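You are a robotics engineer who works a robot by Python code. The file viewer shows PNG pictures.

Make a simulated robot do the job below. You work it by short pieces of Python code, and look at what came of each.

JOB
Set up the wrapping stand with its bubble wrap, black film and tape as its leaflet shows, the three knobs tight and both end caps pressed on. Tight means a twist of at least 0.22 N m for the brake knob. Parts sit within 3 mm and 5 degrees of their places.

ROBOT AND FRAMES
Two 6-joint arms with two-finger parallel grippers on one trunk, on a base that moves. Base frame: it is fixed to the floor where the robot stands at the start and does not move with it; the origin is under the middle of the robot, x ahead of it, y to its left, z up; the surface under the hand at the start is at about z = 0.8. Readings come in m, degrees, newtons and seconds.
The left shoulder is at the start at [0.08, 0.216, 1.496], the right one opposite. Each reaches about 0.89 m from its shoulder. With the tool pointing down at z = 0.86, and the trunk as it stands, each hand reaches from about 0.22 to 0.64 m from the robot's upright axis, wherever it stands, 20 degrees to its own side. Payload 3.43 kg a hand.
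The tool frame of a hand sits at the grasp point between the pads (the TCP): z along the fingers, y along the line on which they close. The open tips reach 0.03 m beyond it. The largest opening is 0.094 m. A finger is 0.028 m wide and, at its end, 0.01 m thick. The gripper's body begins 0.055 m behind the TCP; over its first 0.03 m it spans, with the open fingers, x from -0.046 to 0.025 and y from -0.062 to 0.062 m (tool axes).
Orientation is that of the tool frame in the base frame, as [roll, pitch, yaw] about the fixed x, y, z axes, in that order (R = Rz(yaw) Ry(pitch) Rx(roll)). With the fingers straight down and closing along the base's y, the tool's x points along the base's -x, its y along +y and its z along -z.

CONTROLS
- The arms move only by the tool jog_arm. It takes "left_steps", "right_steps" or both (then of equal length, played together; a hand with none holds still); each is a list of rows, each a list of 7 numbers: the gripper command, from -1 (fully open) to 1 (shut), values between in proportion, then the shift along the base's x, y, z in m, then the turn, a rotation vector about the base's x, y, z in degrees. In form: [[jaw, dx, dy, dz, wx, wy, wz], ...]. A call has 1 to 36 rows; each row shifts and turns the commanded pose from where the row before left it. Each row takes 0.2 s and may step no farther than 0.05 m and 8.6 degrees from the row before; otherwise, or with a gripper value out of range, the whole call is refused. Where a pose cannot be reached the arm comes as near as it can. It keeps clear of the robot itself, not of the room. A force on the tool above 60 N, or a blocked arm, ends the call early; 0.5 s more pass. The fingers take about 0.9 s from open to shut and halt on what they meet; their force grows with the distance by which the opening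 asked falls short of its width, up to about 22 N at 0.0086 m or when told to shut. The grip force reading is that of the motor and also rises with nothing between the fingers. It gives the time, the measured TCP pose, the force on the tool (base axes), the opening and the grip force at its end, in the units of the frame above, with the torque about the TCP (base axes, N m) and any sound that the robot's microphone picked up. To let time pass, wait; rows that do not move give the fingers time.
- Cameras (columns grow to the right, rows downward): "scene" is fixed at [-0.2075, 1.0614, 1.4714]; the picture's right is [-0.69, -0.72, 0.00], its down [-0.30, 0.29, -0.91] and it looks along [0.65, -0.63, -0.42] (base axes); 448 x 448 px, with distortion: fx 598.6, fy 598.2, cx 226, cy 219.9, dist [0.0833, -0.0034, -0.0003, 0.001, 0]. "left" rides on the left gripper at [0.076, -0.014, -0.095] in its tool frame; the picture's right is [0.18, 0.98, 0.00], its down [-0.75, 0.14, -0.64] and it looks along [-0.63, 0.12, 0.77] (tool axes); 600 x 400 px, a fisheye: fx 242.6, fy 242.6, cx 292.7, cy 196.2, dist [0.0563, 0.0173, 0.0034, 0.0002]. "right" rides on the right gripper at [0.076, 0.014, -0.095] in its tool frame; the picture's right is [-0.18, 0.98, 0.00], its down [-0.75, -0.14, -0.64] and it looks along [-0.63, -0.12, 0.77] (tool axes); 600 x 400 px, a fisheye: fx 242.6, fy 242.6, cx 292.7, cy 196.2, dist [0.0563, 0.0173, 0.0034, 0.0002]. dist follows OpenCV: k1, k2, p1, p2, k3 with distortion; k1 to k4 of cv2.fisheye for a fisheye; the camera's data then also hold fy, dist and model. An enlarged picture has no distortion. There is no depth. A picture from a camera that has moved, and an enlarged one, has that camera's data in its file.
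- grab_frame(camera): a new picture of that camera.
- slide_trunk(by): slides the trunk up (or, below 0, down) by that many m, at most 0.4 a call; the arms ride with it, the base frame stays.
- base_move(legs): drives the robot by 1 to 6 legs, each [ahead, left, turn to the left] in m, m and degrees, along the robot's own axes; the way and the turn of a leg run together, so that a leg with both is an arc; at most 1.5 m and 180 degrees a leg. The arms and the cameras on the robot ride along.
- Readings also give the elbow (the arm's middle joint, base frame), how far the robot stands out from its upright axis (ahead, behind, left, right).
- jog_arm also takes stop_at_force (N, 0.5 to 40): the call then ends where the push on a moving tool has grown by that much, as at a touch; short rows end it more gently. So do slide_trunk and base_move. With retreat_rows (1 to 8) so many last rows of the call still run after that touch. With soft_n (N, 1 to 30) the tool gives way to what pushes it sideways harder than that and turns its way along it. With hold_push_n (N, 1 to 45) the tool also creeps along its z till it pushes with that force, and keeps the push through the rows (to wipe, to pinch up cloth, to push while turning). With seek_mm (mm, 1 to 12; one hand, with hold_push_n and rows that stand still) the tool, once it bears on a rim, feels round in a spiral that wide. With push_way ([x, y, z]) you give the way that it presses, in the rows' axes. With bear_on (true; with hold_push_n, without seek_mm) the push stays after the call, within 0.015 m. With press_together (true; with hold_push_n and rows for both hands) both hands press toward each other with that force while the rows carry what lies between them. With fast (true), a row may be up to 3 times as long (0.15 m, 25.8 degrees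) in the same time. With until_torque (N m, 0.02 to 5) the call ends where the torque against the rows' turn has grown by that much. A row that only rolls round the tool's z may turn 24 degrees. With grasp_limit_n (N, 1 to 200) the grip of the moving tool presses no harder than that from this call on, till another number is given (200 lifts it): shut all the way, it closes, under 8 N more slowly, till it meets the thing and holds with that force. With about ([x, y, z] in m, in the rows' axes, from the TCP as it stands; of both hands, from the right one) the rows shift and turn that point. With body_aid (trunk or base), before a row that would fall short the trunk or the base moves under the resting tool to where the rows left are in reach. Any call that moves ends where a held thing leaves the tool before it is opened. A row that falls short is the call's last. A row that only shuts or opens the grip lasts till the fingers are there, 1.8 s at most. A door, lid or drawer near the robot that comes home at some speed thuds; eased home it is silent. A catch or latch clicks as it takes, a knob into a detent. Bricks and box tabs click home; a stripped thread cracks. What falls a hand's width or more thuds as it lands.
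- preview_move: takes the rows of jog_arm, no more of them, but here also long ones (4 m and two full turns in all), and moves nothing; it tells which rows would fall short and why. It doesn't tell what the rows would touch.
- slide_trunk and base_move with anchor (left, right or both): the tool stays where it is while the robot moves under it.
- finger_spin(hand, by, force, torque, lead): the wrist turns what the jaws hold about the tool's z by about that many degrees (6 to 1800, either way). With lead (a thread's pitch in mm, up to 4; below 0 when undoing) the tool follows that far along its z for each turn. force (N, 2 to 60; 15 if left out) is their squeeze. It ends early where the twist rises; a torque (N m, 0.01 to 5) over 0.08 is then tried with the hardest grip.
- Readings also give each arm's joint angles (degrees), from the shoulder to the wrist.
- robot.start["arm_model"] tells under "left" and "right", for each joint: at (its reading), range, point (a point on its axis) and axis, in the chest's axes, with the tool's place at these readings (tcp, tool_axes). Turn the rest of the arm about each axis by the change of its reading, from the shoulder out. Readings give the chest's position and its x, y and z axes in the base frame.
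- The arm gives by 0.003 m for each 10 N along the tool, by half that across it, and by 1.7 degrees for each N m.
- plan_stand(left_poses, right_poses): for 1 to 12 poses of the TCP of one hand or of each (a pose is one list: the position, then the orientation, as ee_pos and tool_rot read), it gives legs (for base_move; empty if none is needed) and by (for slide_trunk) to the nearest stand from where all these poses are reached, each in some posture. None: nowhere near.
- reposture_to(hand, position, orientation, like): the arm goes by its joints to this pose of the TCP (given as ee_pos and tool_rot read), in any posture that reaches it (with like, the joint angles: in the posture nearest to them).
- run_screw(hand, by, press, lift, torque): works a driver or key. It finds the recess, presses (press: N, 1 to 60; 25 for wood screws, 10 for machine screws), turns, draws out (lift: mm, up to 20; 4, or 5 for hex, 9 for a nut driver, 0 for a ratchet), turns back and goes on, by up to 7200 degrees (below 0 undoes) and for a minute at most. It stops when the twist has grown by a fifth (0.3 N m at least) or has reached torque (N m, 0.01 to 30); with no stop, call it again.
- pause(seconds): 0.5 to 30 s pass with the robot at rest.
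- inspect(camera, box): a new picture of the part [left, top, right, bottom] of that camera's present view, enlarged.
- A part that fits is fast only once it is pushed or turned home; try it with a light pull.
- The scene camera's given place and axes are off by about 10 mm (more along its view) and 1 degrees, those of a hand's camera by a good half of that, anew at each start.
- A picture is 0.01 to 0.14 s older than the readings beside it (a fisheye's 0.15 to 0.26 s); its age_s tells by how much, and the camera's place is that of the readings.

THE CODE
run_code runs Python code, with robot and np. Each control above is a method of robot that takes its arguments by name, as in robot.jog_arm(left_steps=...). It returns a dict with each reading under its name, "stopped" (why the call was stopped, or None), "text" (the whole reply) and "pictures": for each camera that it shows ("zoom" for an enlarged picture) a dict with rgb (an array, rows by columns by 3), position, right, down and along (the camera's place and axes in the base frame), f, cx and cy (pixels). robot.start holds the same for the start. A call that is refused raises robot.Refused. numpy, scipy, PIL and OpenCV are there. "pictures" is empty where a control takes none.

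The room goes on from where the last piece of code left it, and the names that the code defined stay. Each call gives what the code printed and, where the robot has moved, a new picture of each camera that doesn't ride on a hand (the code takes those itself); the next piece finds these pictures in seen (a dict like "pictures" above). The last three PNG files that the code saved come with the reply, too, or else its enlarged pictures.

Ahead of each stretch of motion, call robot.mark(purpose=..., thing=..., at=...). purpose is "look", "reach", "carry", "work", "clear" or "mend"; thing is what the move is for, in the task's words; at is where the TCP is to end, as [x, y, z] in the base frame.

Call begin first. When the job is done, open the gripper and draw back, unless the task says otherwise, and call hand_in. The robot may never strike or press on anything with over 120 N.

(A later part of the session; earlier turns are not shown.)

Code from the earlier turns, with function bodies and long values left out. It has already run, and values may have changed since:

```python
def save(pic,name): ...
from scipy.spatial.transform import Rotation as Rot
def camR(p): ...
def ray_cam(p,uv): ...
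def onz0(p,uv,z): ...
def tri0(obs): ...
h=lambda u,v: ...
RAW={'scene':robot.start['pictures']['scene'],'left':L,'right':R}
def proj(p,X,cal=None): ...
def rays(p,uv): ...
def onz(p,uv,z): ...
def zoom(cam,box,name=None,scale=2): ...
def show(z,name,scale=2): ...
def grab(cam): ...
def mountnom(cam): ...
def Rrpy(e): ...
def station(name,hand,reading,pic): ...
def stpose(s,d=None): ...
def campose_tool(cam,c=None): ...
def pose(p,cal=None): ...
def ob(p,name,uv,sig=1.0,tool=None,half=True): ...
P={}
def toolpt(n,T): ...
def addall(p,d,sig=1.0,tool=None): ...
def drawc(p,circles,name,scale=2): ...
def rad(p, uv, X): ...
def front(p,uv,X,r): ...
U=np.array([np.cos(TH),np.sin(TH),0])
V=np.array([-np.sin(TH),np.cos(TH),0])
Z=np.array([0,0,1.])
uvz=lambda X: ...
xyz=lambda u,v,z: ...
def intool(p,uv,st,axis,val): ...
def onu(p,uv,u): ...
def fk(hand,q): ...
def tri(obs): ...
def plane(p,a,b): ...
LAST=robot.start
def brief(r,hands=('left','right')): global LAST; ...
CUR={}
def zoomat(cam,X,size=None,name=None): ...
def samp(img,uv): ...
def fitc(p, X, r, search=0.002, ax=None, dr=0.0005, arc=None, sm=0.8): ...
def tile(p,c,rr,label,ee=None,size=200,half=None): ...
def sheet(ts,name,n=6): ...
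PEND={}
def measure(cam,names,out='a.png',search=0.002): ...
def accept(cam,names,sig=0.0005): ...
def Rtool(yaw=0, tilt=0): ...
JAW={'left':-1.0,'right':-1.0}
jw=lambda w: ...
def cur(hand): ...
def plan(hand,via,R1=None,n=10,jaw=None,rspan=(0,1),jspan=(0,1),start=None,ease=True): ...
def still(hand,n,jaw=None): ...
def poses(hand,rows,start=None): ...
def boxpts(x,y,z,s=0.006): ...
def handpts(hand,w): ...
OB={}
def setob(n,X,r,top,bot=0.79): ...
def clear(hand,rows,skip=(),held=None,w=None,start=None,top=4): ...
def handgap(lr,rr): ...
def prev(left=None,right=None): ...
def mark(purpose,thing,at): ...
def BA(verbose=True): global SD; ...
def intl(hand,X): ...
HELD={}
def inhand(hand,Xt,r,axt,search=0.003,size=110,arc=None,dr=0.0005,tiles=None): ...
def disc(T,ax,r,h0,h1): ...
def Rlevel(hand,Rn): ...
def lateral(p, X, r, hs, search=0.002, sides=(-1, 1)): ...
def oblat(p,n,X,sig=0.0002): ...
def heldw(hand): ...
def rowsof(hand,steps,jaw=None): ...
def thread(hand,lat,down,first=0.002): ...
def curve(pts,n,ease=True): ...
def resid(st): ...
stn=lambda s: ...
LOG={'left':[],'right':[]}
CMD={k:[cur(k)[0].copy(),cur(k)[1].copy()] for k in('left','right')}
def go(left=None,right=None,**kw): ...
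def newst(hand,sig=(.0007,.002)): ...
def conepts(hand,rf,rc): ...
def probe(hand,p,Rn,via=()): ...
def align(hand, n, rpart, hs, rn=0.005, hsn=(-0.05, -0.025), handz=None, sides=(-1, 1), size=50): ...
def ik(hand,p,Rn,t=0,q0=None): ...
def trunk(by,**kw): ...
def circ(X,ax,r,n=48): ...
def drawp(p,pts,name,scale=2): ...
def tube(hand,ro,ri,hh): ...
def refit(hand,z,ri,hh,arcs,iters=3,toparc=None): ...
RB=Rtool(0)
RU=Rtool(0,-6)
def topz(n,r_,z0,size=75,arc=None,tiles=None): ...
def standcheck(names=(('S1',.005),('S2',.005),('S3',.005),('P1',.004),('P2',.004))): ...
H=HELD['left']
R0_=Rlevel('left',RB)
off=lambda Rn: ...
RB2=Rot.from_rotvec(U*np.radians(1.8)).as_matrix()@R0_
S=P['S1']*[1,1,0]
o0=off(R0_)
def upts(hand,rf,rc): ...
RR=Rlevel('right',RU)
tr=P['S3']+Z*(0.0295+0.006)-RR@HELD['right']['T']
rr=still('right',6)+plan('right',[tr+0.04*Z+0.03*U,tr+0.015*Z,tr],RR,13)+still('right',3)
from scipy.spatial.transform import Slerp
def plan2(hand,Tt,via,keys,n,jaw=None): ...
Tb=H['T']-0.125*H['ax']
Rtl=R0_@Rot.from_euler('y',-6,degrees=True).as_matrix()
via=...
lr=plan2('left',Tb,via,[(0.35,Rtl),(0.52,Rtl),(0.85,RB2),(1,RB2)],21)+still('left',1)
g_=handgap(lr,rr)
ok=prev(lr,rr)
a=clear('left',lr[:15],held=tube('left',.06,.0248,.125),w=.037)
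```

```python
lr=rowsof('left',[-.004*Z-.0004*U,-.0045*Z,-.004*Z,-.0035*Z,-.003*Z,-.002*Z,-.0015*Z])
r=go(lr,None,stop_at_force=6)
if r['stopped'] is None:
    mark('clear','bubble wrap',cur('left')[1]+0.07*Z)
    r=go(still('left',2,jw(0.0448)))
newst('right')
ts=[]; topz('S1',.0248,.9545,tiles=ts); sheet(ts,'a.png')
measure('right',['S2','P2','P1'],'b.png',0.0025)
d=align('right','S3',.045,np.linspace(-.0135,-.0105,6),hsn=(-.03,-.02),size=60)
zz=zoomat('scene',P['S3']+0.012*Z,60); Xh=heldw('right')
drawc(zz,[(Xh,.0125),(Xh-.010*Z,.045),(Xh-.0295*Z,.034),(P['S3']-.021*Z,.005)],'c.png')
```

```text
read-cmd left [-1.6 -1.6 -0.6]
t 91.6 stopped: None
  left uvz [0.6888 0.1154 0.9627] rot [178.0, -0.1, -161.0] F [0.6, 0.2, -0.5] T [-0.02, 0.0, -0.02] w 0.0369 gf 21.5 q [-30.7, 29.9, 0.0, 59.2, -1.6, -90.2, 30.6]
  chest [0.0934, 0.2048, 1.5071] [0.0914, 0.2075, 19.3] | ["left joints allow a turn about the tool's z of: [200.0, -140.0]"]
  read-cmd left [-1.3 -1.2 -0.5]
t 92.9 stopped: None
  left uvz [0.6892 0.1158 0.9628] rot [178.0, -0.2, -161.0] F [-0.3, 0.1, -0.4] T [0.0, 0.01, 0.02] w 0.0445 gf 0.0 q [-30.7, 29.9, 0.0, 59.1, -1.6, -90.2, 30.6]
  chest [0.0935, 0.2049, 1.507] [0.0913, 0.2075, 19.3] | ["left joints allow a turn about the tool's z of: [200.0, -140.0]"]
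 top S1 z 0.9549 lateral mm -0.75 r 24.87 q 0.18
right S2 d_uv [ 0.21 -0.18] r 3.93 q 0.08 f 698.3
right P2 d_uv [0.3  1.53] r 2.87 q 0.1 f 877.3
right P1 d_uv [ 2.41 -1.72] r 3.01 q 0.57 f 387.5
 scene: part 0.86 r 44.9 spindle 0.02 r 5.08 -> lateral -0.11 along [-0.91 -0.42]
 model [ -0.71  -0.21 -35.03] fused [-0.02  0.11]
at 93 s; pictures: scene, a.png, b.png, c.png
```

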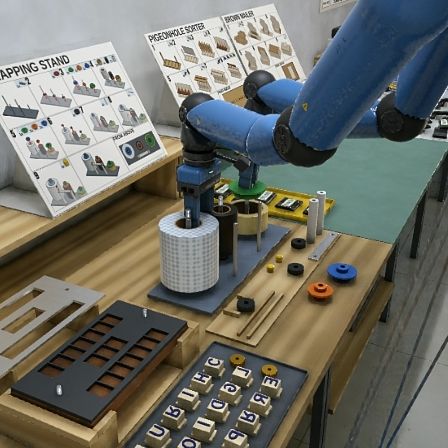

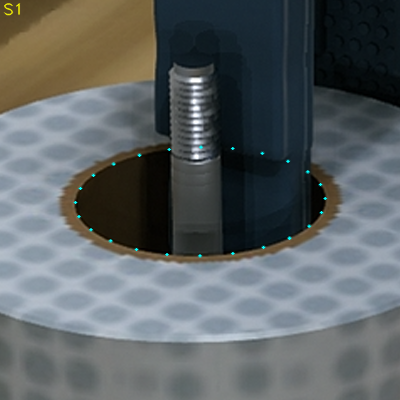

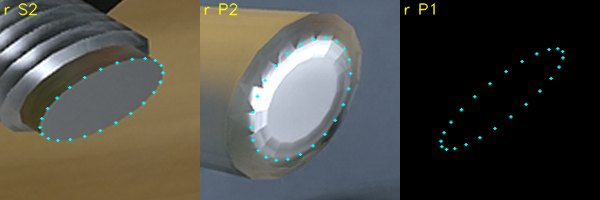

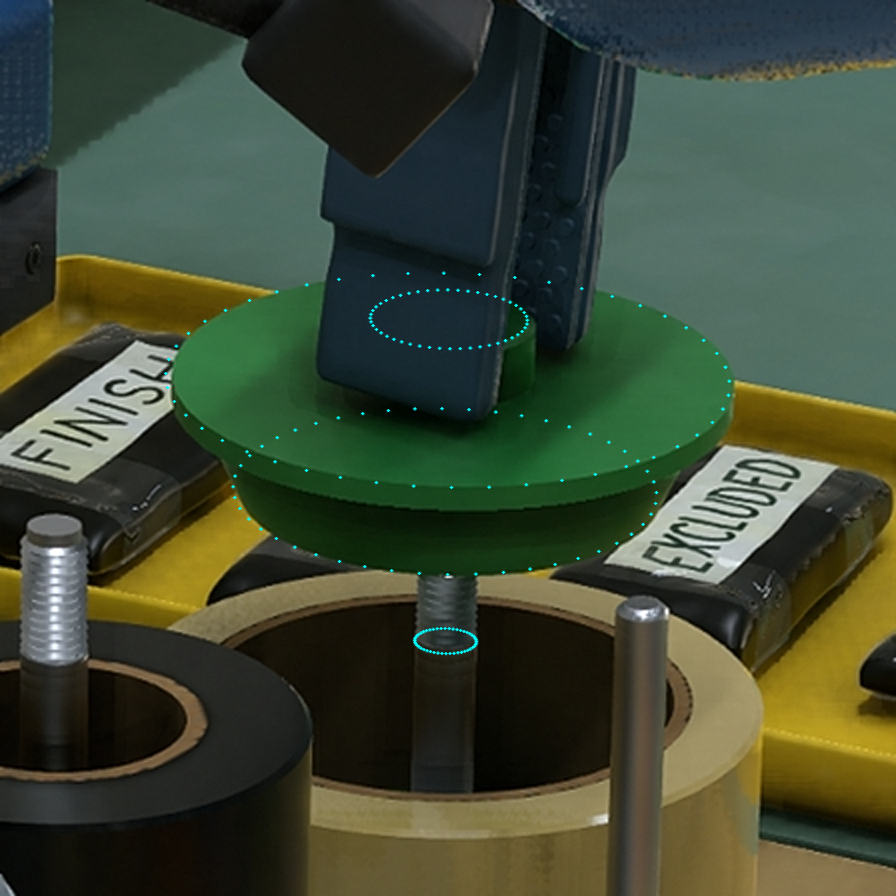

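```python
z,uv=PEND[('right','P2')]; accept('right',['S2'],0.0007); accept('right',['P2'],0.002); BA(False)
print(uvz(P['P2']),heldw('right')[2])
dz=heldw('right')[2]-0.8932
st_=[.002,.002,.0025,.003]+[(dz-0.0095-0.006)/8]*8+[.0035,.0025]
rr=rowsof('right',[-s*Z for s in st_]); lr=rowsof('left',[s*Z for s in [.002,.003]+[.0045]*12])
mark('work','green upper cone',cur('right')[1]-dz*Z)
r=go(lr,rr,stop_at_force=6)
if r['stopped'] is None and np.linalg.norm(r['right_ft_force'])<6:
    mark('clear','green upper cone',cur('right')[1])
    r=go(None,still('right',2,jw(0.042)))
ts=[]; topz('S1',.0248,.9545,tiles=ts); topz('S3',.0448,.882,tiles=ts); sheet(ts,'a.png')
```

```text
[ 0.624  -0.0408  0.9374] 0.9439154304865602
  read-cmd left [0. 0. 0.]
  read-cmd right [0. 0. 0.]
t 95.4 stopped: stopped in row 10 (right hand): the force on the tool changed by as much as was asked; the commanded pose now lies on the row's line, as far along as the tool got
  left uvz [0.6911 0.1174 0.9956] rot [178.0, -0.2, -161.0] F [0.1, -0.5, 0.2] T [0.01, 0.0, -0.01] w 0.0445 gf 0.0 q [-30.6, 29.4, 0.0, 65.8, -1.6, -96.3, 30.3]
  right uvz [ 0.6877 -0.1178  0.9418] rot [179.8, 5.9, -160.8] F [-0.5, 0.5, -1.3] T [0.05, 0.02, 0.02] w 0.0251 gf 21.7 q [8.9, 12.9, 0.0, 80.9, 1.1, -87.9, -8.9]
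  chest [0.0936, 0.204, 1.5059] [0.0914, 0.2075, 19.3] | ["left joints allow a turn about the tool's z of: [200.0, -140.0]", "right joints allow a turn about the tool's z of: [180.0, -160.0]", "stopped in row 10 (right hand): the force on the tool changed by as much as was asked; the commanded pose now lies on the row's line, as far along as the tool got"]
 top S1 z 0.9549 lateral mm -0.8 r 24.89 q 0.11
 top S3 z 0.8819 lateral mm 2.61 r 45.43 q 0.96
at 95 s; pictures: scene, a.png
```

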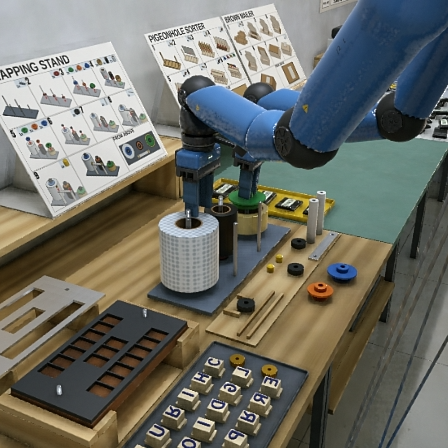

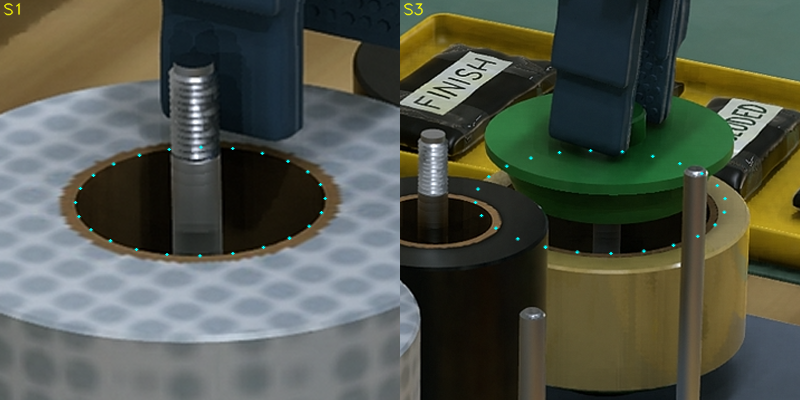

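```python
newst('right'); H=HELD['right']; ts=[]
T=inhand('right',H['T'],.0055,H['ax'],0.002,tiles=ts); inhand('right',H['T']-.010*H['ax'],.0448,H['ax'],0.002,size=220,tiles=ts); sheet(ts,'a.png')
zz=zoomat('scene',P['S3']-0.005*Z,60); Xh=heldw('right'); print(uvz(Xh-P['S3'])*1e3,np.degrees(uvz(cur('right')[0]@H['ax'])))
drawc(zz,[(Xh,.0125),(Xh-.010*Z,.045),(Xh-.0295*Z,.034)],'b.png')
print(lateral(zz,Xh,.045,np.linspace(-.0135,-.0105,6),0.003)[:2],lateral(zz,Xh,.035,np.linspace(-.027,-.025,4),0.003)[:2])
standcheck()
```

```text
inhand right [-0.56  0.1  23.39] r 5.55 q 0.26
 inhand right [ 1.52  0.34 33.23] r 44.75 q 0.75
[-0.0954 -0.269   8.5529] [-0.0412 -0.0404 57.2958]
(np.float64(-0.00020180405779182794), np.float64(0.04489016504200631)) (np.float64(-1.7127802332594162e-05), np.float64(0.036327344044748536))
 stand [('S1', -0.04, 4.81), ('S2', -0.05, 4.93), ('S3', 0.06, 6.48), ('P1', 0.23, 4.36), ('P2', 0.57, 4.08)]
at 95 s; pictures: a.png, b.png
```

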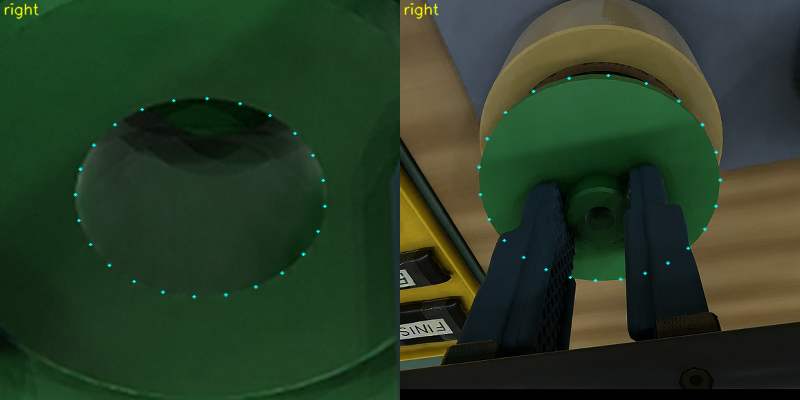

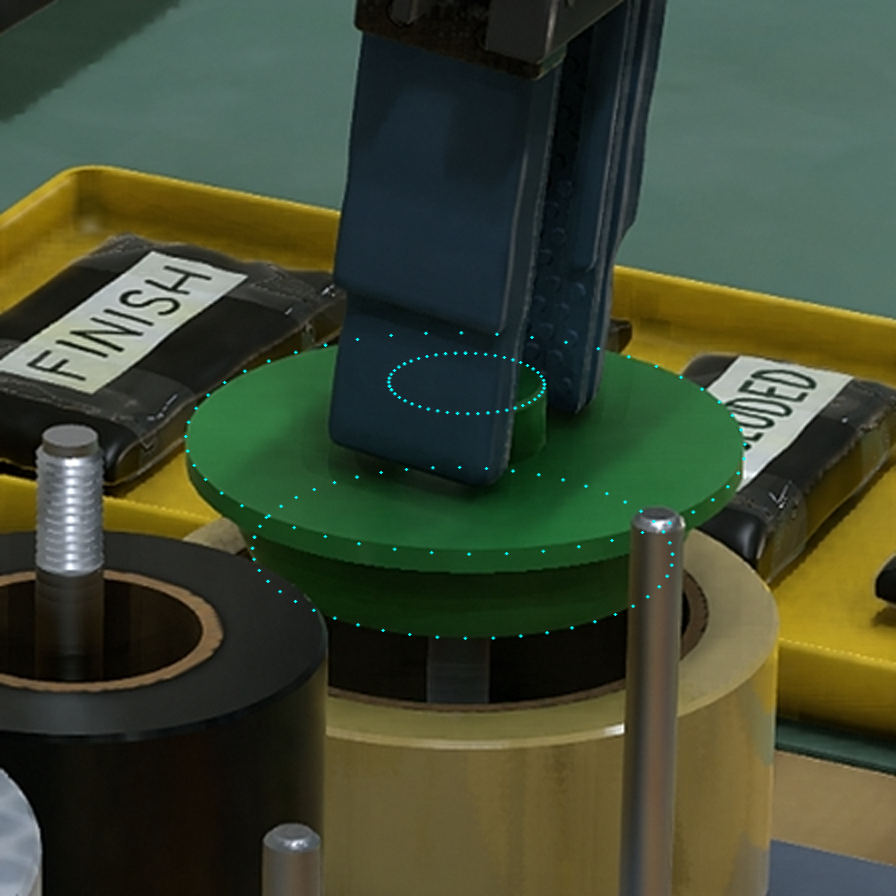

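```python
dz=heldw('right')[2]-0.8932; print(dz)
st_=[.001,.0015,.002,.003]+[(dz-0.0075-0.0055)/3]*3+[.003,.0025]
rr=rowsof('right',[-st_[0]*Z-0.0003*U+0.0002*V]+[-s*Z for s in st_[1:]])
r=go(None,rr,stop_at_force=8)
if r['stopped'] is None and np.linalg.norm(r['right_ft_force'])<6:
    mark('clear','green upper cone',cur('right')[1])
    r=go(None,still('right',2,jw(0.042)))
ts=[]; topz('S3',.0448,.882,tiles=ts); sheet(ts,'a.png')
```

```text
0.024096052762008213
  read-cmd right [-0.4 -1.   2.1]
t 97.5 stopped: None
  right uvz [ 0.687  -0.1186  0.9198] rot [179.8, 6.1, -160.8] F [0.6, 1.5, -0.8] T [-0.01, -0.04, -0.01] w 0.0251 gf 22.2 q [8.9, 13.1, 0.0, 76.6, 1.2, -83.8, -9.1]
  chest [0.0923, 0.2048, 1.5074] [0.0914, 0.2075, 19.3] | ["right joints allow a turn about the tool's z of: [180.0, -160.0]"]
  read-cmd right [-0.6 -1.7  1.4]
t 98.6 stopped: None
  right uvz [ 0.6868 -0.1193  0.9191] rot [179.8, 6.0, -160.8] F [-0.2, -0.6, 0.3] T [-0.03, -0.03, -0.04] w 0.0419 gf 0.1 q [9.0, 13.1, 0.0, 76.6, 1.2, -83.8, -9.1]
  chest [0.0922, 0.2047, 1.5074] [0.0913, 0.2074, 19.3] | ["right joints allow a turn about the tool's z of: [180.0, -160.0]"]
 top S3 z 0.8822 lateral mm 0.31 r 45.05 q 0.59
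at 99 s; pictures: scene, a.png
```

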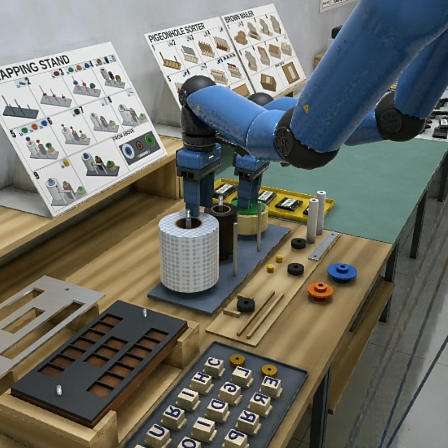

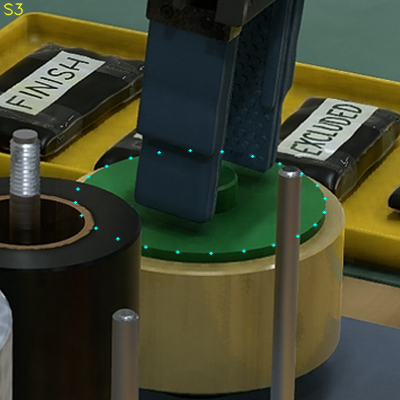

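```python
setob('B',P['S1'],.06,.955); setob('U3',P['S3'],.045,.882); setob('H3',P['S3'],.0125,.892)
for n in('k1','k2','k3','c1','c2','r1','r2','ou','bu'): c,r_,t_,b_=OB[n]; OB[n]=(P[n][:2].copy(),r_,P[n][2],b_)
OB['ouF']=(P['ou'][:2].copy(),.026,.8195,.79); OB['buF']=(P['bu'][:2].copy(),.032,.8195,.79)
RU=Rtool(0,-5); gOU=P['ou']-0.0073*Z-RU[:,2]*0.03; hl=gOU+0.022*Z
pl=cur('left')[1]; pr_=cur('right')[1]
lr=plan('left',[pl+0.055*Z-0.004*V,xyz(0.60,0.10,1.04),xyz(0.46,0.07,0.98),hl+0.04*Z,hl],RU,15,jw(0.044),rspan=(0.2,0.9))+still('left',2,jw(.044))
wr=xyz(0.63,-0.135,0.99)
rr=plan('right',[pr_+0.06*Z,wr],Rtool(0),9,jw(0.044),rspan=(0.3,1))+still('right',8,jw(.044))
a=clear('left',lr,top=5); b=clear('right',rr,top=5); g_=handgap(lr,rr); print(g_)
if prev(lr,rr) and min(a,b)>0.0005 and g_>0.03:
    mark('reach','orange upper cone',gOU)
    r=go(lr,rr)
    newst('left');newst('right')
    measure('left',['ou','bu','k2','k1','y2'],'a.png',0.003)
    measure('right',['k3','P2','S2','S3','b1','b2','c2','r1','r2'],'b.png',0.003)
```

```text
clear left [('S1', 6.0, 0), ('B', 13.2, 0), ('ou', 17.4, 14), ('ouF', 23.2, 14), ('buF', 38.9, 14)] max step 0.039 0.6
 clear right [('U3', 7.4, 0), ('H3', 7.5, 0), ('T', 12.4, 0), ('S3', 13.6, 1), ('C3', 44.4, 0)] max step 0.017 1.1
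0.115
 preview: left hand would fall short: row 10, 11, 12, 13 (row 10: the arm would meet the robot's body; short by 0.004 m and 0.0 degrees; no clear posture reaches the last pose from here; it does with the base -0.071 m ahead and 0.071 to the left; it does with the tool turned by [-14.0, -5.0, -1.0] degrees about the base axes; with body_aid the robot looks for a place from which the rows are in reach)
at 99 s; pictures: scene
```

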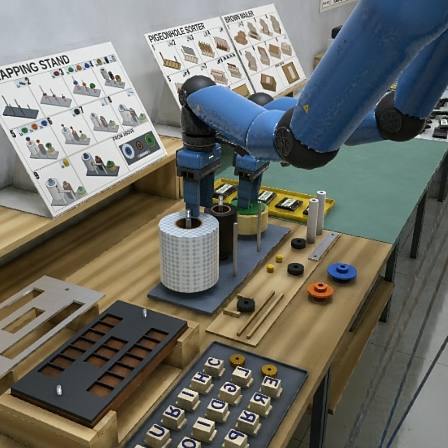

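```python
for t_ in(0,3,6):
    Rn=Rtool(0,t_); g=P['ou']-0.0073*Z-Rn[:,2]*0.03
    print('left ou',t_,[probe('left',g+dz*Z,Rn,[xyz(.6,.1,1.03),xyz(.55,.08,g[2]+dz)])[:12] for dz in(0,0.025,0.08,0.13)])
for n in('ou','bu'):
  for yw in(0,90,-90):
    Rn=Rtool(yw); g=P[n]+0.022*Z
    print('right',n,yw,[probe('right',g+dz*Z,Rn,[xyz(.6,-.05,1.0),xyz(.55,P[n]@V,g[2]+dz)])[:12] for dz in(0,0.025,0.08,0.14)])
```

```text
left ou 0 ['every row is', 'every row is', 'every row is', 'left hand wo']
left ou 3 ['every row is', 'every row is', 'every row is', 'every row is']
left ou 6 ['every row is', 'every row is', 'every row is', 'every row is']
right ou 0 ['every row is', 'every row is', 'every row is', 'every row is']
right ou 90 ['every row is', 'every row is', 'every row is', 'every row is']
right ou -90 ['every row is', 'every row is', 'every row is', 'every row is']
right bu 0 ['every row is', 'every row is', 'every row is', 'every row is']
right bu 90 ['every row is', 'every row is', 'every row is', 'every row is']
right bu -90 ['every row is', 'every row is', 'every row is', 'every row is']
at 99 s; pictures: scene
```

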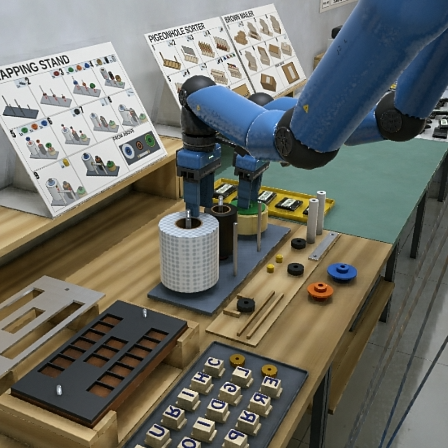

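```python
RU=Rtool(0); gOU=P['ou']+(0.03-0.0085)*Z; hr_=gOU+0.022*Z
wl=xyz(0.43,0.31,0.96)
lr=plan('left',[pl+0.055*Z-0.004*V,xyz(0.62,0.18,1.045),xyz(0.47,0.29,1.01),wl],Rtool(0),15,jw(0.052),rspan=(0.2,0.9),jspan=(0.4,1))+still('left',2,jw(.052))
rr=plan('right',[pr_+0.075*Z,xyz(0.62,-0.09,1.015),xyz(0.46,0.04,0.98),hr_+0.04*Z,hr_],RU,15,jw(0.044),rspan=(0.2,1))+still('right',2,jw(.044))
a=clear('left',lr,top=5); b=clear('right',rr,top=7); g_=handgap(lr,rr); print(g_)
if prev(lr,rr) and min(a,b)>0.003 and g_>0.03:
    mark('reach','orange upper cone',gOU)
    r=go(lr,rr)
    newst('left');newst('right')
    measure('left',['ou','k1','y2'],'a.png',0.003)
    measure('right',['ou','bu','k2','k1','c1','c2','b1'],'b.png',0.003)
```

```text
clear left [('S1', 5.3, 1), ('B', 13.3, 0), ('F', 47.1, 0), ('P1', 55.6, 0), ('S2', 59.5, 0)] max step 0.039 0.2
 clear right [('H3', 7.6, 0), ('U3', 8.8, 0), ('T', 13.8, 0), ('S3', 13.9, 0), ('ou', 16.6, 14), ('ouF', 23.2, 14), ('buF', 38.9, 14)] max step 0.046 0.6
0.129
 preview: every row is in reach
  read-cmd left [-1.1 -0.6 -0.6]
  read-cmd right [-0.3 -0.8  0.1]
t 102.1 stopped: None
  left uvz [0.4318 0.3097 0.9595] rot [-179.9, 0.0, -161.1] F [-0.9, 1.2, 0.2] T [-0.03, 0.0, 0.01] w 0.0517 gf 0.0 q [-19.5, -23.4, 0.0, 121.1, 0.0, -97.7, 19.3]
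  right uvz [0.4393 0.0626 0.8714] rot [-179.9, -0.1, -160.9] F [0.4, -1.2, 0.4] T [0.01, -0.02, 0.02] w 0.0439 gf 0.0 q [-29.3, -17.9, 0.0, 101.4, 0.0, -83.5, 29.4]
  chest [0.0919, 0.2046, 1.5074] [0.0914, 0.2075, 19.3] | ["left joints allow a turn about the tool's z of: [190.0, -150.0]", "right joints allow a turn about the tool's z of: [140.0, -200.0]"]
left ou d_uv [ 2.61 -3.66] r 6.34 q 0.82 f 322.1
left k1 d_uv [ 1.21 -0.44] r 5.24 q 0.06 f 1272.8
left y2 d_uv [ 1.11 -0.23] r 3.28 q 0.09 f 1394.2
right ou d_uv [-0.61  0.01] r 5.52 q 0.12 f 1526.1
right bu d_uv [-0.26  0.53] r 5.5 q 0.04 f 1102.2
right k2 d_uv [ 3.32 -2.87] r 4.49 q 0.89 f 1484.2
right k1 d_uv [-3.18 -1.28] r 5.97 q 1.11 f 1152.4
right c1 d_uv [ 1.21 -0.25] r 4.0 q 0.47 f 1473.6
right c2 d_uv [ 0.44 -2.67] r 5.19 q 0.76 f 1389.5
right b1 d_uv [-1.23  1.25] r 4.77 q 0.13 f 1184.2
at 102 s; pictures: scene, a.png, b.png
```

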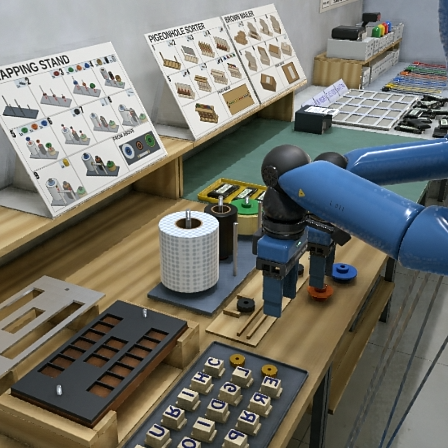

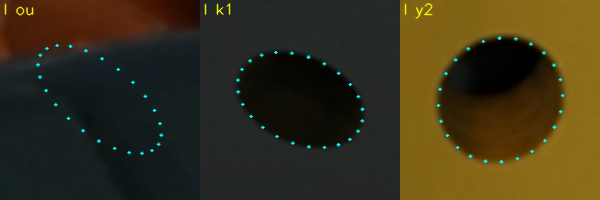

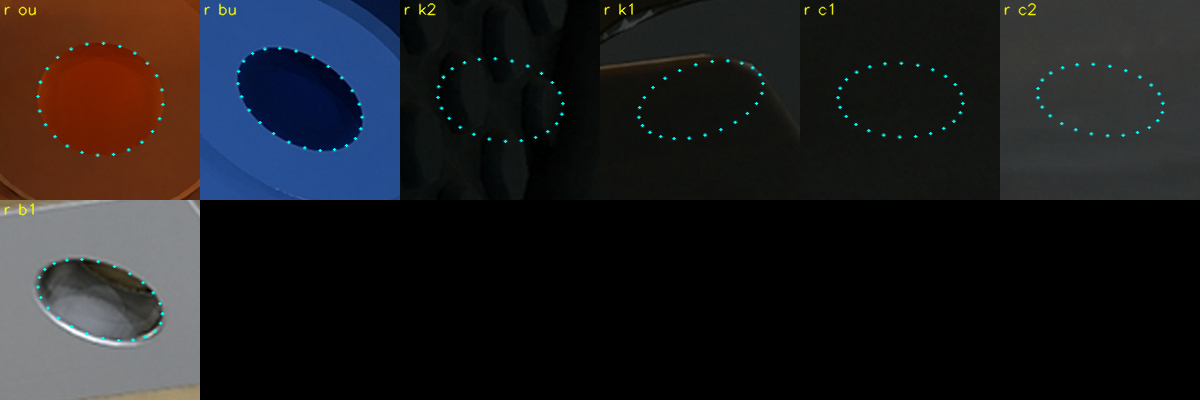

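```python
accept('left',['k1','y2'],0.0007); accept('right',['ou','bu'],0.0006); accept('right',['b1'],0.0012); BA(False)
def pick(hand,n,g,Rn,r_,nrows=4,size=110,fmax=4):
    rows=plan(hand,[g],Rn,nrows); clear(hand,rows)
    r=go(**{hand:rows})
    if r['stopped'] is not None or np.linalg.norm(r[hand+'_ft_force'])>fmax: return False
    r=go(**{hand:still(hand,2,1.0)}); newst(hand); ts=[]
    ax=cur(hand)[0].T@Z; T=inhand(hand,intl(hand,P[n]),r_,ax,0.003,size=size,tiles=ts); HELD[hand]=dict(T=T,ax=ax); print(' moved by',uvz(heldw(hand)-P[n])*1e3)
    sheet(ts,'a.png'); return True
ok=pick('right','ou',P['ou']+(0.03-0.0085)*Z,RU,.0055)
if ok and 0.023<LAST['right_grip_width']<0.027:
    for n in('ou','ouF'): OB.pop(n)
    RR=Rlevel('right',RU); tr=P['S2']+Z*(0.0295+0.005)-RR@HELD['right']['T']; pr_=cur('right')[1]
    rr=plan('right',[pr_+0.14*Z+0.01*U,xyz(0.56,0.035,1.035),tr+0.025*Z-0.025*U,tr+0.008*Z,tr],RR,15)+still('right',2)
    b=clear('right',rr,held=upts('right',.026,.018),skip=('table',),w=.025)
    if prev(None,rr) and b>0.003:
        mark('carry','orange upper cone',tr)
        r=go(None,rr); newst('right'); H=HELD['right']
        inhand('right',H['T'],.0055,H['ax'],0.002)
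        measure('right',['S1','S3','P1','P2'],'b.png',0.0025)
        d=align('right','S2',.026,np.linspace(-.0135,-.0105,6),hsn=(-.03,-.02))
        zz=zoomat('scene',P['S2']+0.012*Z,45); Xh=heldw('right')
        drawc(zz,[(Xh,.0125),(Xh-.010*Z,.026),(Xh-.0295*Z,.0145),(P['S2']-.021*Z,.005)],'c.png')
```

```text
clear right [('ouF', 1.2, 3), ('ou', 9.1, 1), ('table', 20.7, 3), ('buF', 31.3, 3)] max step 0.008 0.0
  read-cmd right [ 0.5 -0.4  1.6]
t 103.1 stopped: None
  right uvz [0.4398 0.0617 0.852 ] rot [-179.9, -0.1, -160.9] F [0.5, 0.1, -0.4] T [-0.03, 0.02, -0.01] w 0.0439 gf 0.0 q [-29.0, -17.2, 0.0, 97.0, 0.0, -79.9, 29.2]
  chest [0.0919, 0.2046, 1.5074] [0.0914, 0.2075, 19.3] | ["right joints allow a turn about the tool's z of: [140.0, -200.0]"]
  read-cmd right [ 0.7 -0.5  1.3]
t 104.0 stopped: None
  right uvz [0.44   0.0616 0.8517] rot [-179.9, -0.1, -160.9] F [0.2, 0.0, -0.2] T [0.02, 0.0, -0.03] w 0.0251 gf 22.2 q [-29.0, -17.2, 0.0, 96.9, 0.0, -79.9, 29.1]
  chest [0.0918, 0.2046, 1.5074] [0.0914, 0.2075, 19.3] | ["right joints allow a turn about the tool's z of: [140.0, -200.0]"]
 inhand right [ 0.34  0.15 21.73] r 5.54 q 0.16
 moved by [0.1084 0.1191 0.    ]
 clear right [('S2', 6.2, 14), ('board', 21.9, 0), ('F', 36.6, 14), ('buF', 38.8, 0)] max step 0.039 0.0
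 preview: every row is in reach
  read-cmd right [ 0.2 -1.4  1. ]
t 107.5 stopped: None
  right uvz [0.6909 0.0198 1.0174] rot [-179.9, -0.1, -160.9] F [-0.3, 0.0, 1.1] T [0.01, 0.01, 0.0] w 0.0251 gf 22.4 q [-8.9, 17.8, 0.0, 87.8, -0.1, -105.7, 9.1]
  chest [0.0918, 0.2046, 1.5074] [0.0913, 0.2075, 19.3] | ["right joints allow a turn about the tool's z of: [160.0, -180.0]"]
 inhand right [ 0.31  0.14 21.73] r 5.55 q 0.07
right S1 d_uv [-0.6  -0.73] r 4.15 q 0.57 f 757.0
right S3 d_uv [ 0.45 -0.19] r 3.98 q 0.07 f 1114.1
right P1 d_uv [-0.3  -0.68] r 2.47 q 0.45 f 1009.1
right P2 d_uv [-0.5  -0.73] r 2.46 q 0.5 f 987.5
 scene: part 0.28 r 25.96 spindle 0.03 r 4.99 -> lateral -0.49 along [-0.89 -0.46]
 model [ -0.27   1.05 -34.75] fused [-0.08  1.16]
at 108 s; pictures: scene, a.png, b.png, c.png
```

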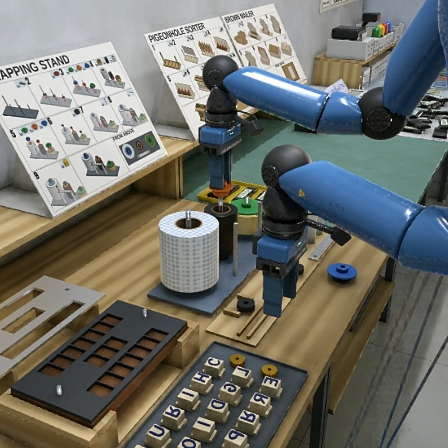

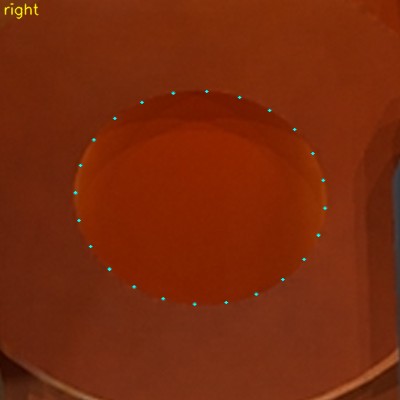

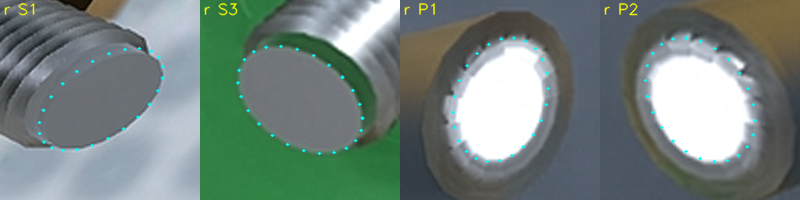

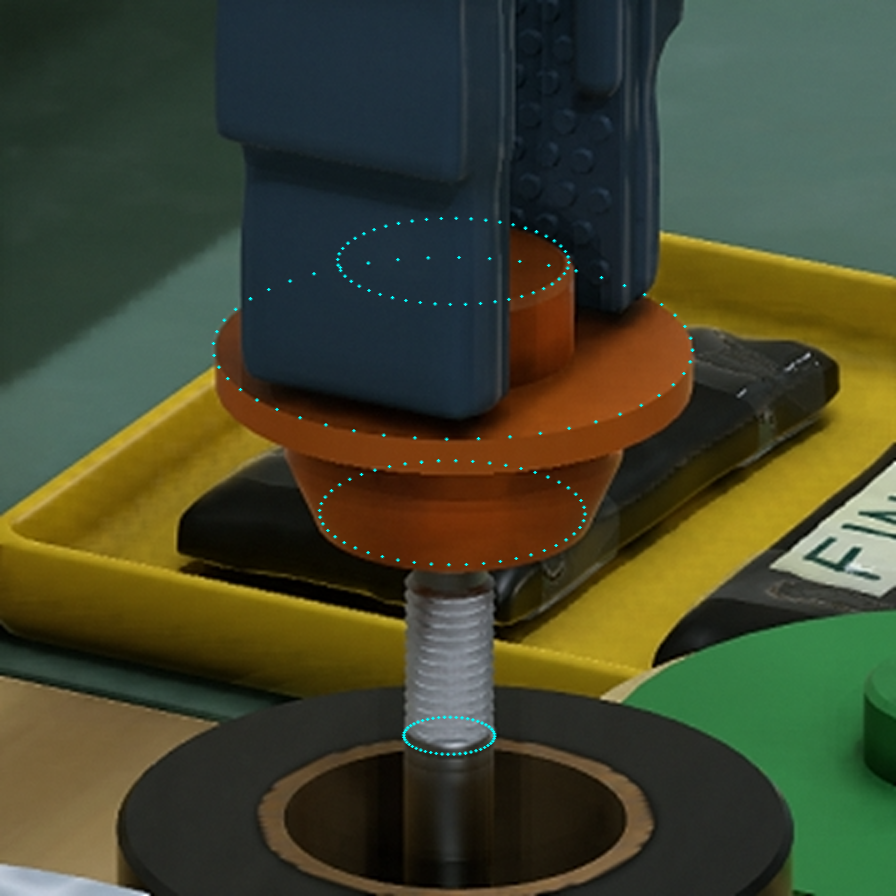

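```python
accept('right',['S3'],0.0007); accept('right',['P1','P2','S1'],0.0015); BA(False)
d=align('right','S2',.026,np.linspace(-.0135,-.0105,6),hsn=(-.03,-.02))
def insert(hand,d,dz,thing,stop=8):
    n=int(np.ceil((dz-0.0085-0.0055)/0.0048))
    rows=rowsof(hand,[d*0.7-0.001*Z,d*0.3-0.002*Z,-.0025*Z,-.003*Z]+[-(dz-0.014)/n*Z]*n+[-.0033*Z,-.0022*Z])
    mark('work',thing,cur(hand)[1]+d-dz*Z)
    return go(**{hand:rows},stop_at_force=stop)
r=insert('right',d,heldw('right')[2]-(0.9297+0.014+0.0008),'orange upper cone')
if r['stopped'] is None and np.linalg.norm(r['right_ft_force'])<8:
    mark('clear','orange upper cone',cur('right')[1])
    r=go(None,still('right',2,jw(0.044)))
ts=[]; topz('S2',.026,.9337,tiles=ts); sheet(ts,'a.png')
```

```text
scene: part 0.55 r 25.95 spindle 0.01 r 4.99 -> lateral -0.49 along [-0.89 -0.46]
 model [ -0.43   0.7  -34.93] fused [0.01 0.93]
  read-cmd right [ 0.2 -0.9  0.9]
t 110.8 stopped: None
  right uvz [0.6909 0.0212 0.9662] rot [-179.9, -0.1, -160.9] F [-0.6, -0.8, 1.7] T [-0.07, -0.03, 0.02] w 0.0251 gf 21.7 q [-9.1, 17.3, 0.0, 79.3, 0.0, -96.7, 9.2]
  chest [0.0918, 0.2049, 1.5069] [0.0913, 0.2075, 19.3] | ["right joints allow a turn about the tool's z of: [160.0, -180.0]"]
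  read-cmd right [ 0.4 -1.   0.6]
t 111.8 stopped: None
  right uvz [0.6911 0.0211 0.9659] rot [-179.9, -0.1, -160.9] F [-0.4, -0.2, 0.4] T [0.02, 0.04, -0.02] w 0.044 gf 0.0 q [-9.1, 17.2, 0.0, 79.4, -0.1, -96.7, 9.2]
  chest [0.0922, 0.205, 1.5068] [0.0914, 0.2075, 19.3] | ["right joints allow a turn about the tool's z of: [160.0, -180.0]"]
 top S2 z 0.9338 lateral mm 0.9 r 27.04 q 0.6
at 112 s; pictures: scene, a.png
```

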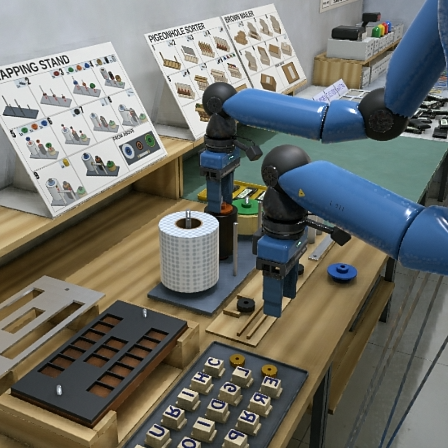

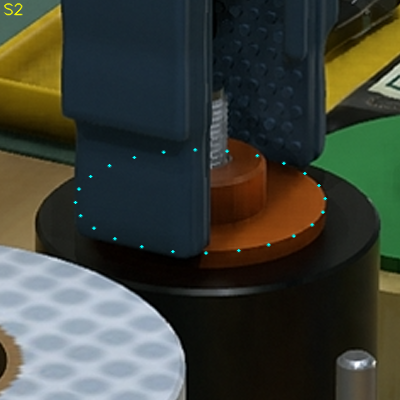

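```python
setob('U2',P['S2'],.026,.934); setob('H2',P['S2'],.0125,.944)
gBU=P['bu']+(0.03-0.0085)*Z; hr_=gBU+0.022*Z; pr_=cur('right')[1]
rr=plan('right',[pr_+0.05*Z,xyz(0.60,0.0,1.03),xyz(0.44,-0.03,0.98),hr_+0.04*Z,hr_],RU,13)+still('right',2)
b=clear('right',rr,top=7)
if prev(None,rr) and b>0.002:
    mark('reach','blue upper cone',gBU)
    r=go(None,rr); newst('right')
    measure('right',['bu','b1','b2','k2'],'b.png',0.003)
    show(RAW['right'],'a.png')
```

```text
clear right [('U2', 5.4, 0), ('H2', 9.4, 0), ('F', 10.4, 0), ('S2', 15.5, 1), ('bu', 16.6, 12), ('buF', 23.2, 12), ('B', 42.6, 0)] max step 0.047 0.0
 preview: every row is in reach
  read-cmd right [ 0.1 -0.1  0.8]
t 114.9 stopped: None
  right uvz [ 0.422  -0.0327  0.8729] rot [-180.0, 0.1, -161.1] F [0.4, 0.0, -0.1] T [0.0, 0.0, -0.01] w 0.044 gf 0.1 q [-5.8, -25.2, 0.0, 106.4, 0.0, -81.2, 5.9]
  chest [0.0922, 0.205, 1.5069] [0.0914, 0.2075, 19.3] | ["right joints allow a turn about the tool's z of: [160.0, -170.0]"]
right bu d_uv [ 1.43 -0.27] r 5.61 q 0.09 f 1520.5
right b1 d_uv [ 1.78 -0.62] r 4.94 q 0.45 f 1528.0
right b2 d_uv [ 0.68 -1.51] r 4.8 q 0.2 f 1110.1
right k2 d_uv [ 1.19 -1.34] r 5.15 q 1.3 f 1489.5
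at 115 s; pictures: scene, b.png, a.png
```

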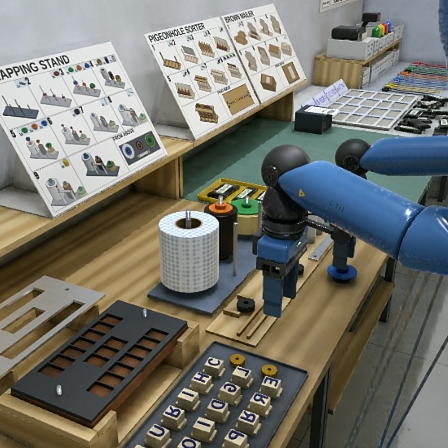

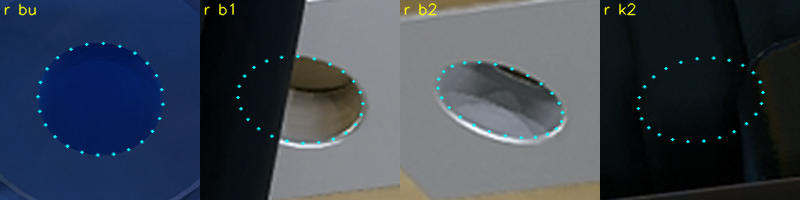

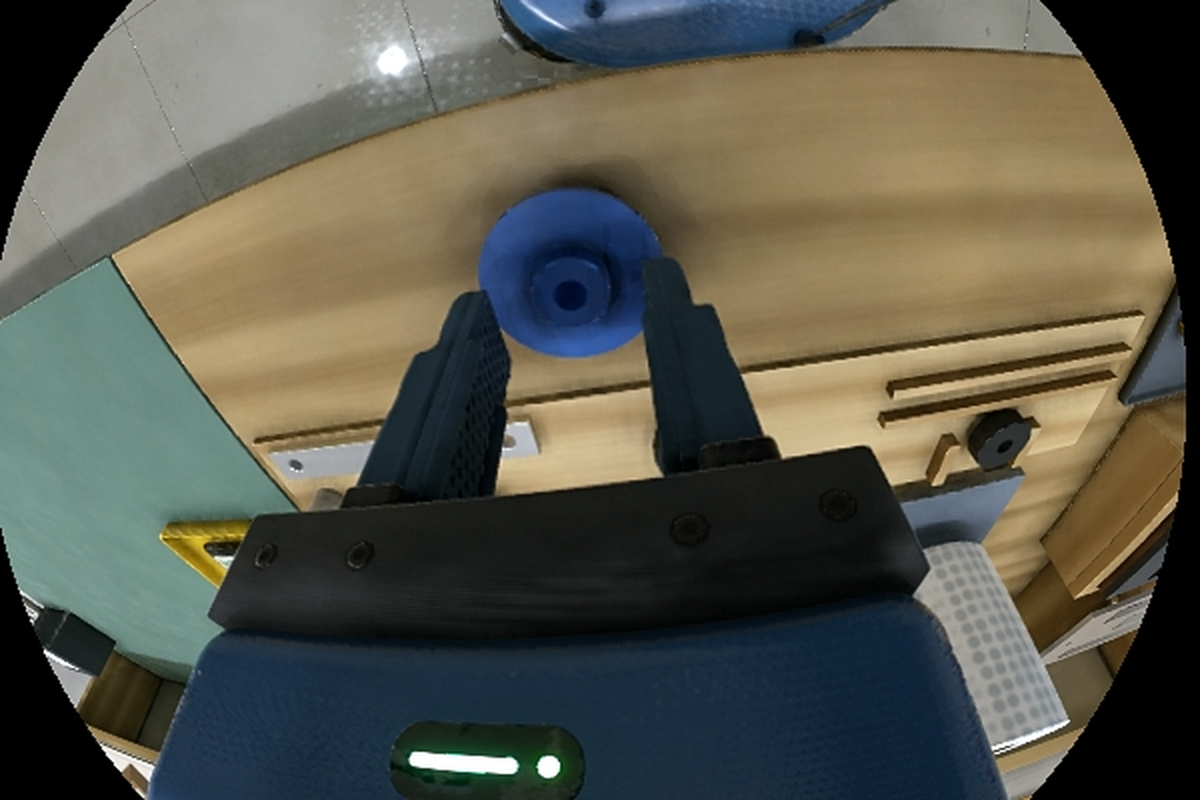

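```python
accept('right',['bu'],0.0006); accept('right',['b2'],0.0015); measure('right',['k1'],'b.png',0.003); accept('right',['k1'],0.001); BA(False)
print(uvz(cur('right')[1]),uvz(CMD['right'][1]))
ok=pick('right','bu',P['bu']+(0.03-0.0082)*Z,RU,.0055)
if ok and 0.023<LAST['right_grip_width']<0.027:
    for n in('bu','buF'): OB.pop(n)
    RR=Rlevel('right',RU); tr=P['S1']+Z*(0.0295+0.005)-RR@HELD['right']['T']; pr_=cur('right')[1]
    rr=plan('right',[pr_+0.14*Z+0.01*U,xyz(0.55,0.05,1.045),tr+0.022*Z-0.03*U-0.02*V,tr+0.008*Z,tr],RR,17)+still('right',2)
    b=clear('right',rr,held=upts('right',.032,.024),skip=('table',),w=.025); g_=handgap(still('left',len(rr)),rr); print(g_)
    if prev(None,rr) and b>0.003 and g_>0.03:
        mark('carry','blue upper cone',tr)
        r=go(None,rr); newst('right'); H=HELD['right']
        inhand('right',H['T'],.0055,H['ax'],0.002)
        measure('right',['S2','S3','P1','P2'],'b.png',0.0025)
        d=align('right','S1',.032,np.linspace(-.0135,-.0105,6),hsn=(-.03,-.02))
        zz=zoomat('scene',P['S1']+0.012*Z,50); Xh=heldw('right')
        drawc(zz,[(Xh,.0125),(Xh-.010*Z,.032),(Xh-.0295*Z,.0205),(P['S1']-.021*Z,.005)],'c.png')
```

```text
right k1 d_uv [2.99 1.74] r 5.34 q 0.06 f 804.1
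[ 0.4218 -0.0327  0.8724] [ 0.4218 -0.0325  0.8721]
 clear right [('buF', 1.6, 3), ('bu', 9.3, 1), ('table', 21.1, 3), ('board', 49.3, 3)] max step 0.008 0.0
  read-cmd right [ 0.1  2.3 -1.4]
t 116.1 stopped: None
  right uvz [ 0.4225 -0.031   0.8494] rot [-180.0, 0.1, -161.1] F [0.0, 0.3, 0.6] T [-0.02, -0.02, 0.04] w 0.044 gf 0.0 q [-5.8, -24.0, 0.0, 101.6, 0.0, -77.4, 6.0]
  chest [0.0922, 0.205, 1.5069] [0.0914, 0.2075, 19.3] | ["right joints allow a turn about the tool's z of: [160.0, -170.0]"]
  read-cmd right [ 0.2  2.3 -1. ]
t 117.3 stopped: None
  right uvz [ 0.4226 -0.0311  0.8498] rot [-180.0, 0.1, -161.1] F [-1.2, 1.1, -0.5] T [0.0, 0.02, 0.05] w 0.0247 gf 21.6 q [-5.8, -24.0, 0.0, 101.6, 0.0, -77.5, 6.0]
  chest [0.0921, 0.205, 1.5069] [0.0914, 0.2075, 19.3] | ["right joints allow a turn about the tool's z of: [160.0, -170.0]"]
 inhand right [ 0.79  0.17 20.99] r 5.53 q 0.08
 moved by [-0.7924  1.9939  0.    ]
 clear right [('S1', 8.2, 16), ('board', 31.9, 0), ('B', 35.6, 16), ('k2', 48.5, 1)] max step 0.041 0.0
0.129
 preview: right hand would fall short: row 10 (row 10: joint 5 at its end (1 is at the shoulder); short by 0.025 m and 0.0 degrees; another posture of the arm reaches the last pose; with body_aid the robot looks for a place from which the rows are in reach)
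at 117 s; pictures: scene, b.png, a.png
```

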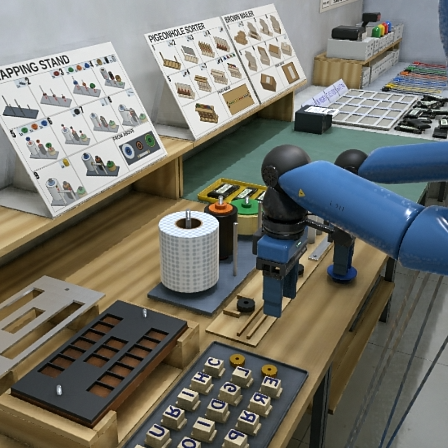

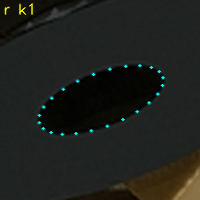

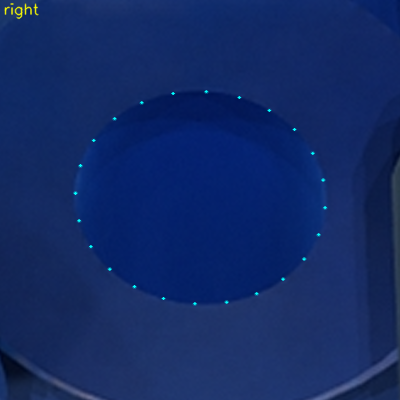

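```python
def cmdstart(hand,k=6):
    es=[];
    for l in LOG[hand][-k:]:
        if l['r']['stopped'] is None:
            p=stpose(l['st'])[1] if l['st'] else np.array(l['r'][hand+'_ee_pos']); es.append(p-l['path'][-1][1])
    b=np.mean(es,0); return cur(hand)[0],CMD[hand][1]+b
s0=cmdstart('right'); print(uvz(s0[1]),uvz(cur('right')[1]))
rr=plan('right',[pr_+0.12*Z+0.01*U,xyz(0.55,0.05,1.02),tr+0.014*Z-0.035*U-0.022*V,tr+0.008*Z,tr],RR,17,start=s0)+still('right',2)
b=clear('right',rr,held=upts('right',.032,.024),skip=('table',),w=.025)
if prev(None,rr) and b>0.003:
    mark('carry','blue upper cone',tr)
    r=go(None,rr); newst('right'); H=HELD['right']
    inhand('right',H['T'],.0055,H['ax'],0.002)
    measure('right',['S2','S3','P1','P2'],'b.png',0.0025)
    d=align('right','S1',.032,np.linspace(-.0135,-.0105,6),hsn=(-.03,-.02))
    zz=zoomat('scene',P['S1']+0.012*Z,50); Xh=heldw('right')
    drawc(zz,[(Xh,.0125),(Xh-.010*Z,.032),(Xh-.0295*Z,.0205),(P['S1']-.021*Z,.005)],'c.png')
```

```text
[ 0.4226 -0.0333  0.8509] [ 0.4223 -0.0317  0.8503]
 clear right [('S1', 7.3, 16), ('board', 31.9, 0), ('B', 35.0, 16), ('P1', 44.3, 9)] max step 0.039 0.0
 preview: every row is in reach
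  read-cmd right [-0.   0.5  1.2]
t 121.2 stopped: None
  right uvz [0.691  0.1608 1.0422] rot [-180.0, 0.1, -161.1] F [-0.8, -0.9, -0.3] T [0.04, -0.02, -0.01] w 0.0247 gf 22.1 q [-24.9, 25.1, 0.0, 81.2, 0.0, -106.2, 25.1]
  chest [0.0923, 0.2051, 1.5069] [0.0913, 0.2075, 19.3] | ["right joints allow a turn about the tool's z of: [140.0, -190.0]"]
 inhand right [ 0.72  0.2  20.99] r 5.54 q 0.08
right S2 d_uv [0.06 0.46] r 3.97 q 0.09 f 1069.1
right S3 d_uv [-0.17  1.11] r 3.96 q 0.07 f 791.8
right P1 d_uv [0.26 0.19] r 2.21 q 0.17 f 974.3
right P2 d_uv [0.03 0.83] r 2.66 q 0.18 f 654.9
 scene: part -0.02 r 32.02 spindle 0.04 r 5.02 -> lateral -0.37 along [-0.86 -0.51]
 model [  0.46   0.07 -35.08] fused [0.41 0.04]
at 121 s; pictures: scene, b.png, c.png
```

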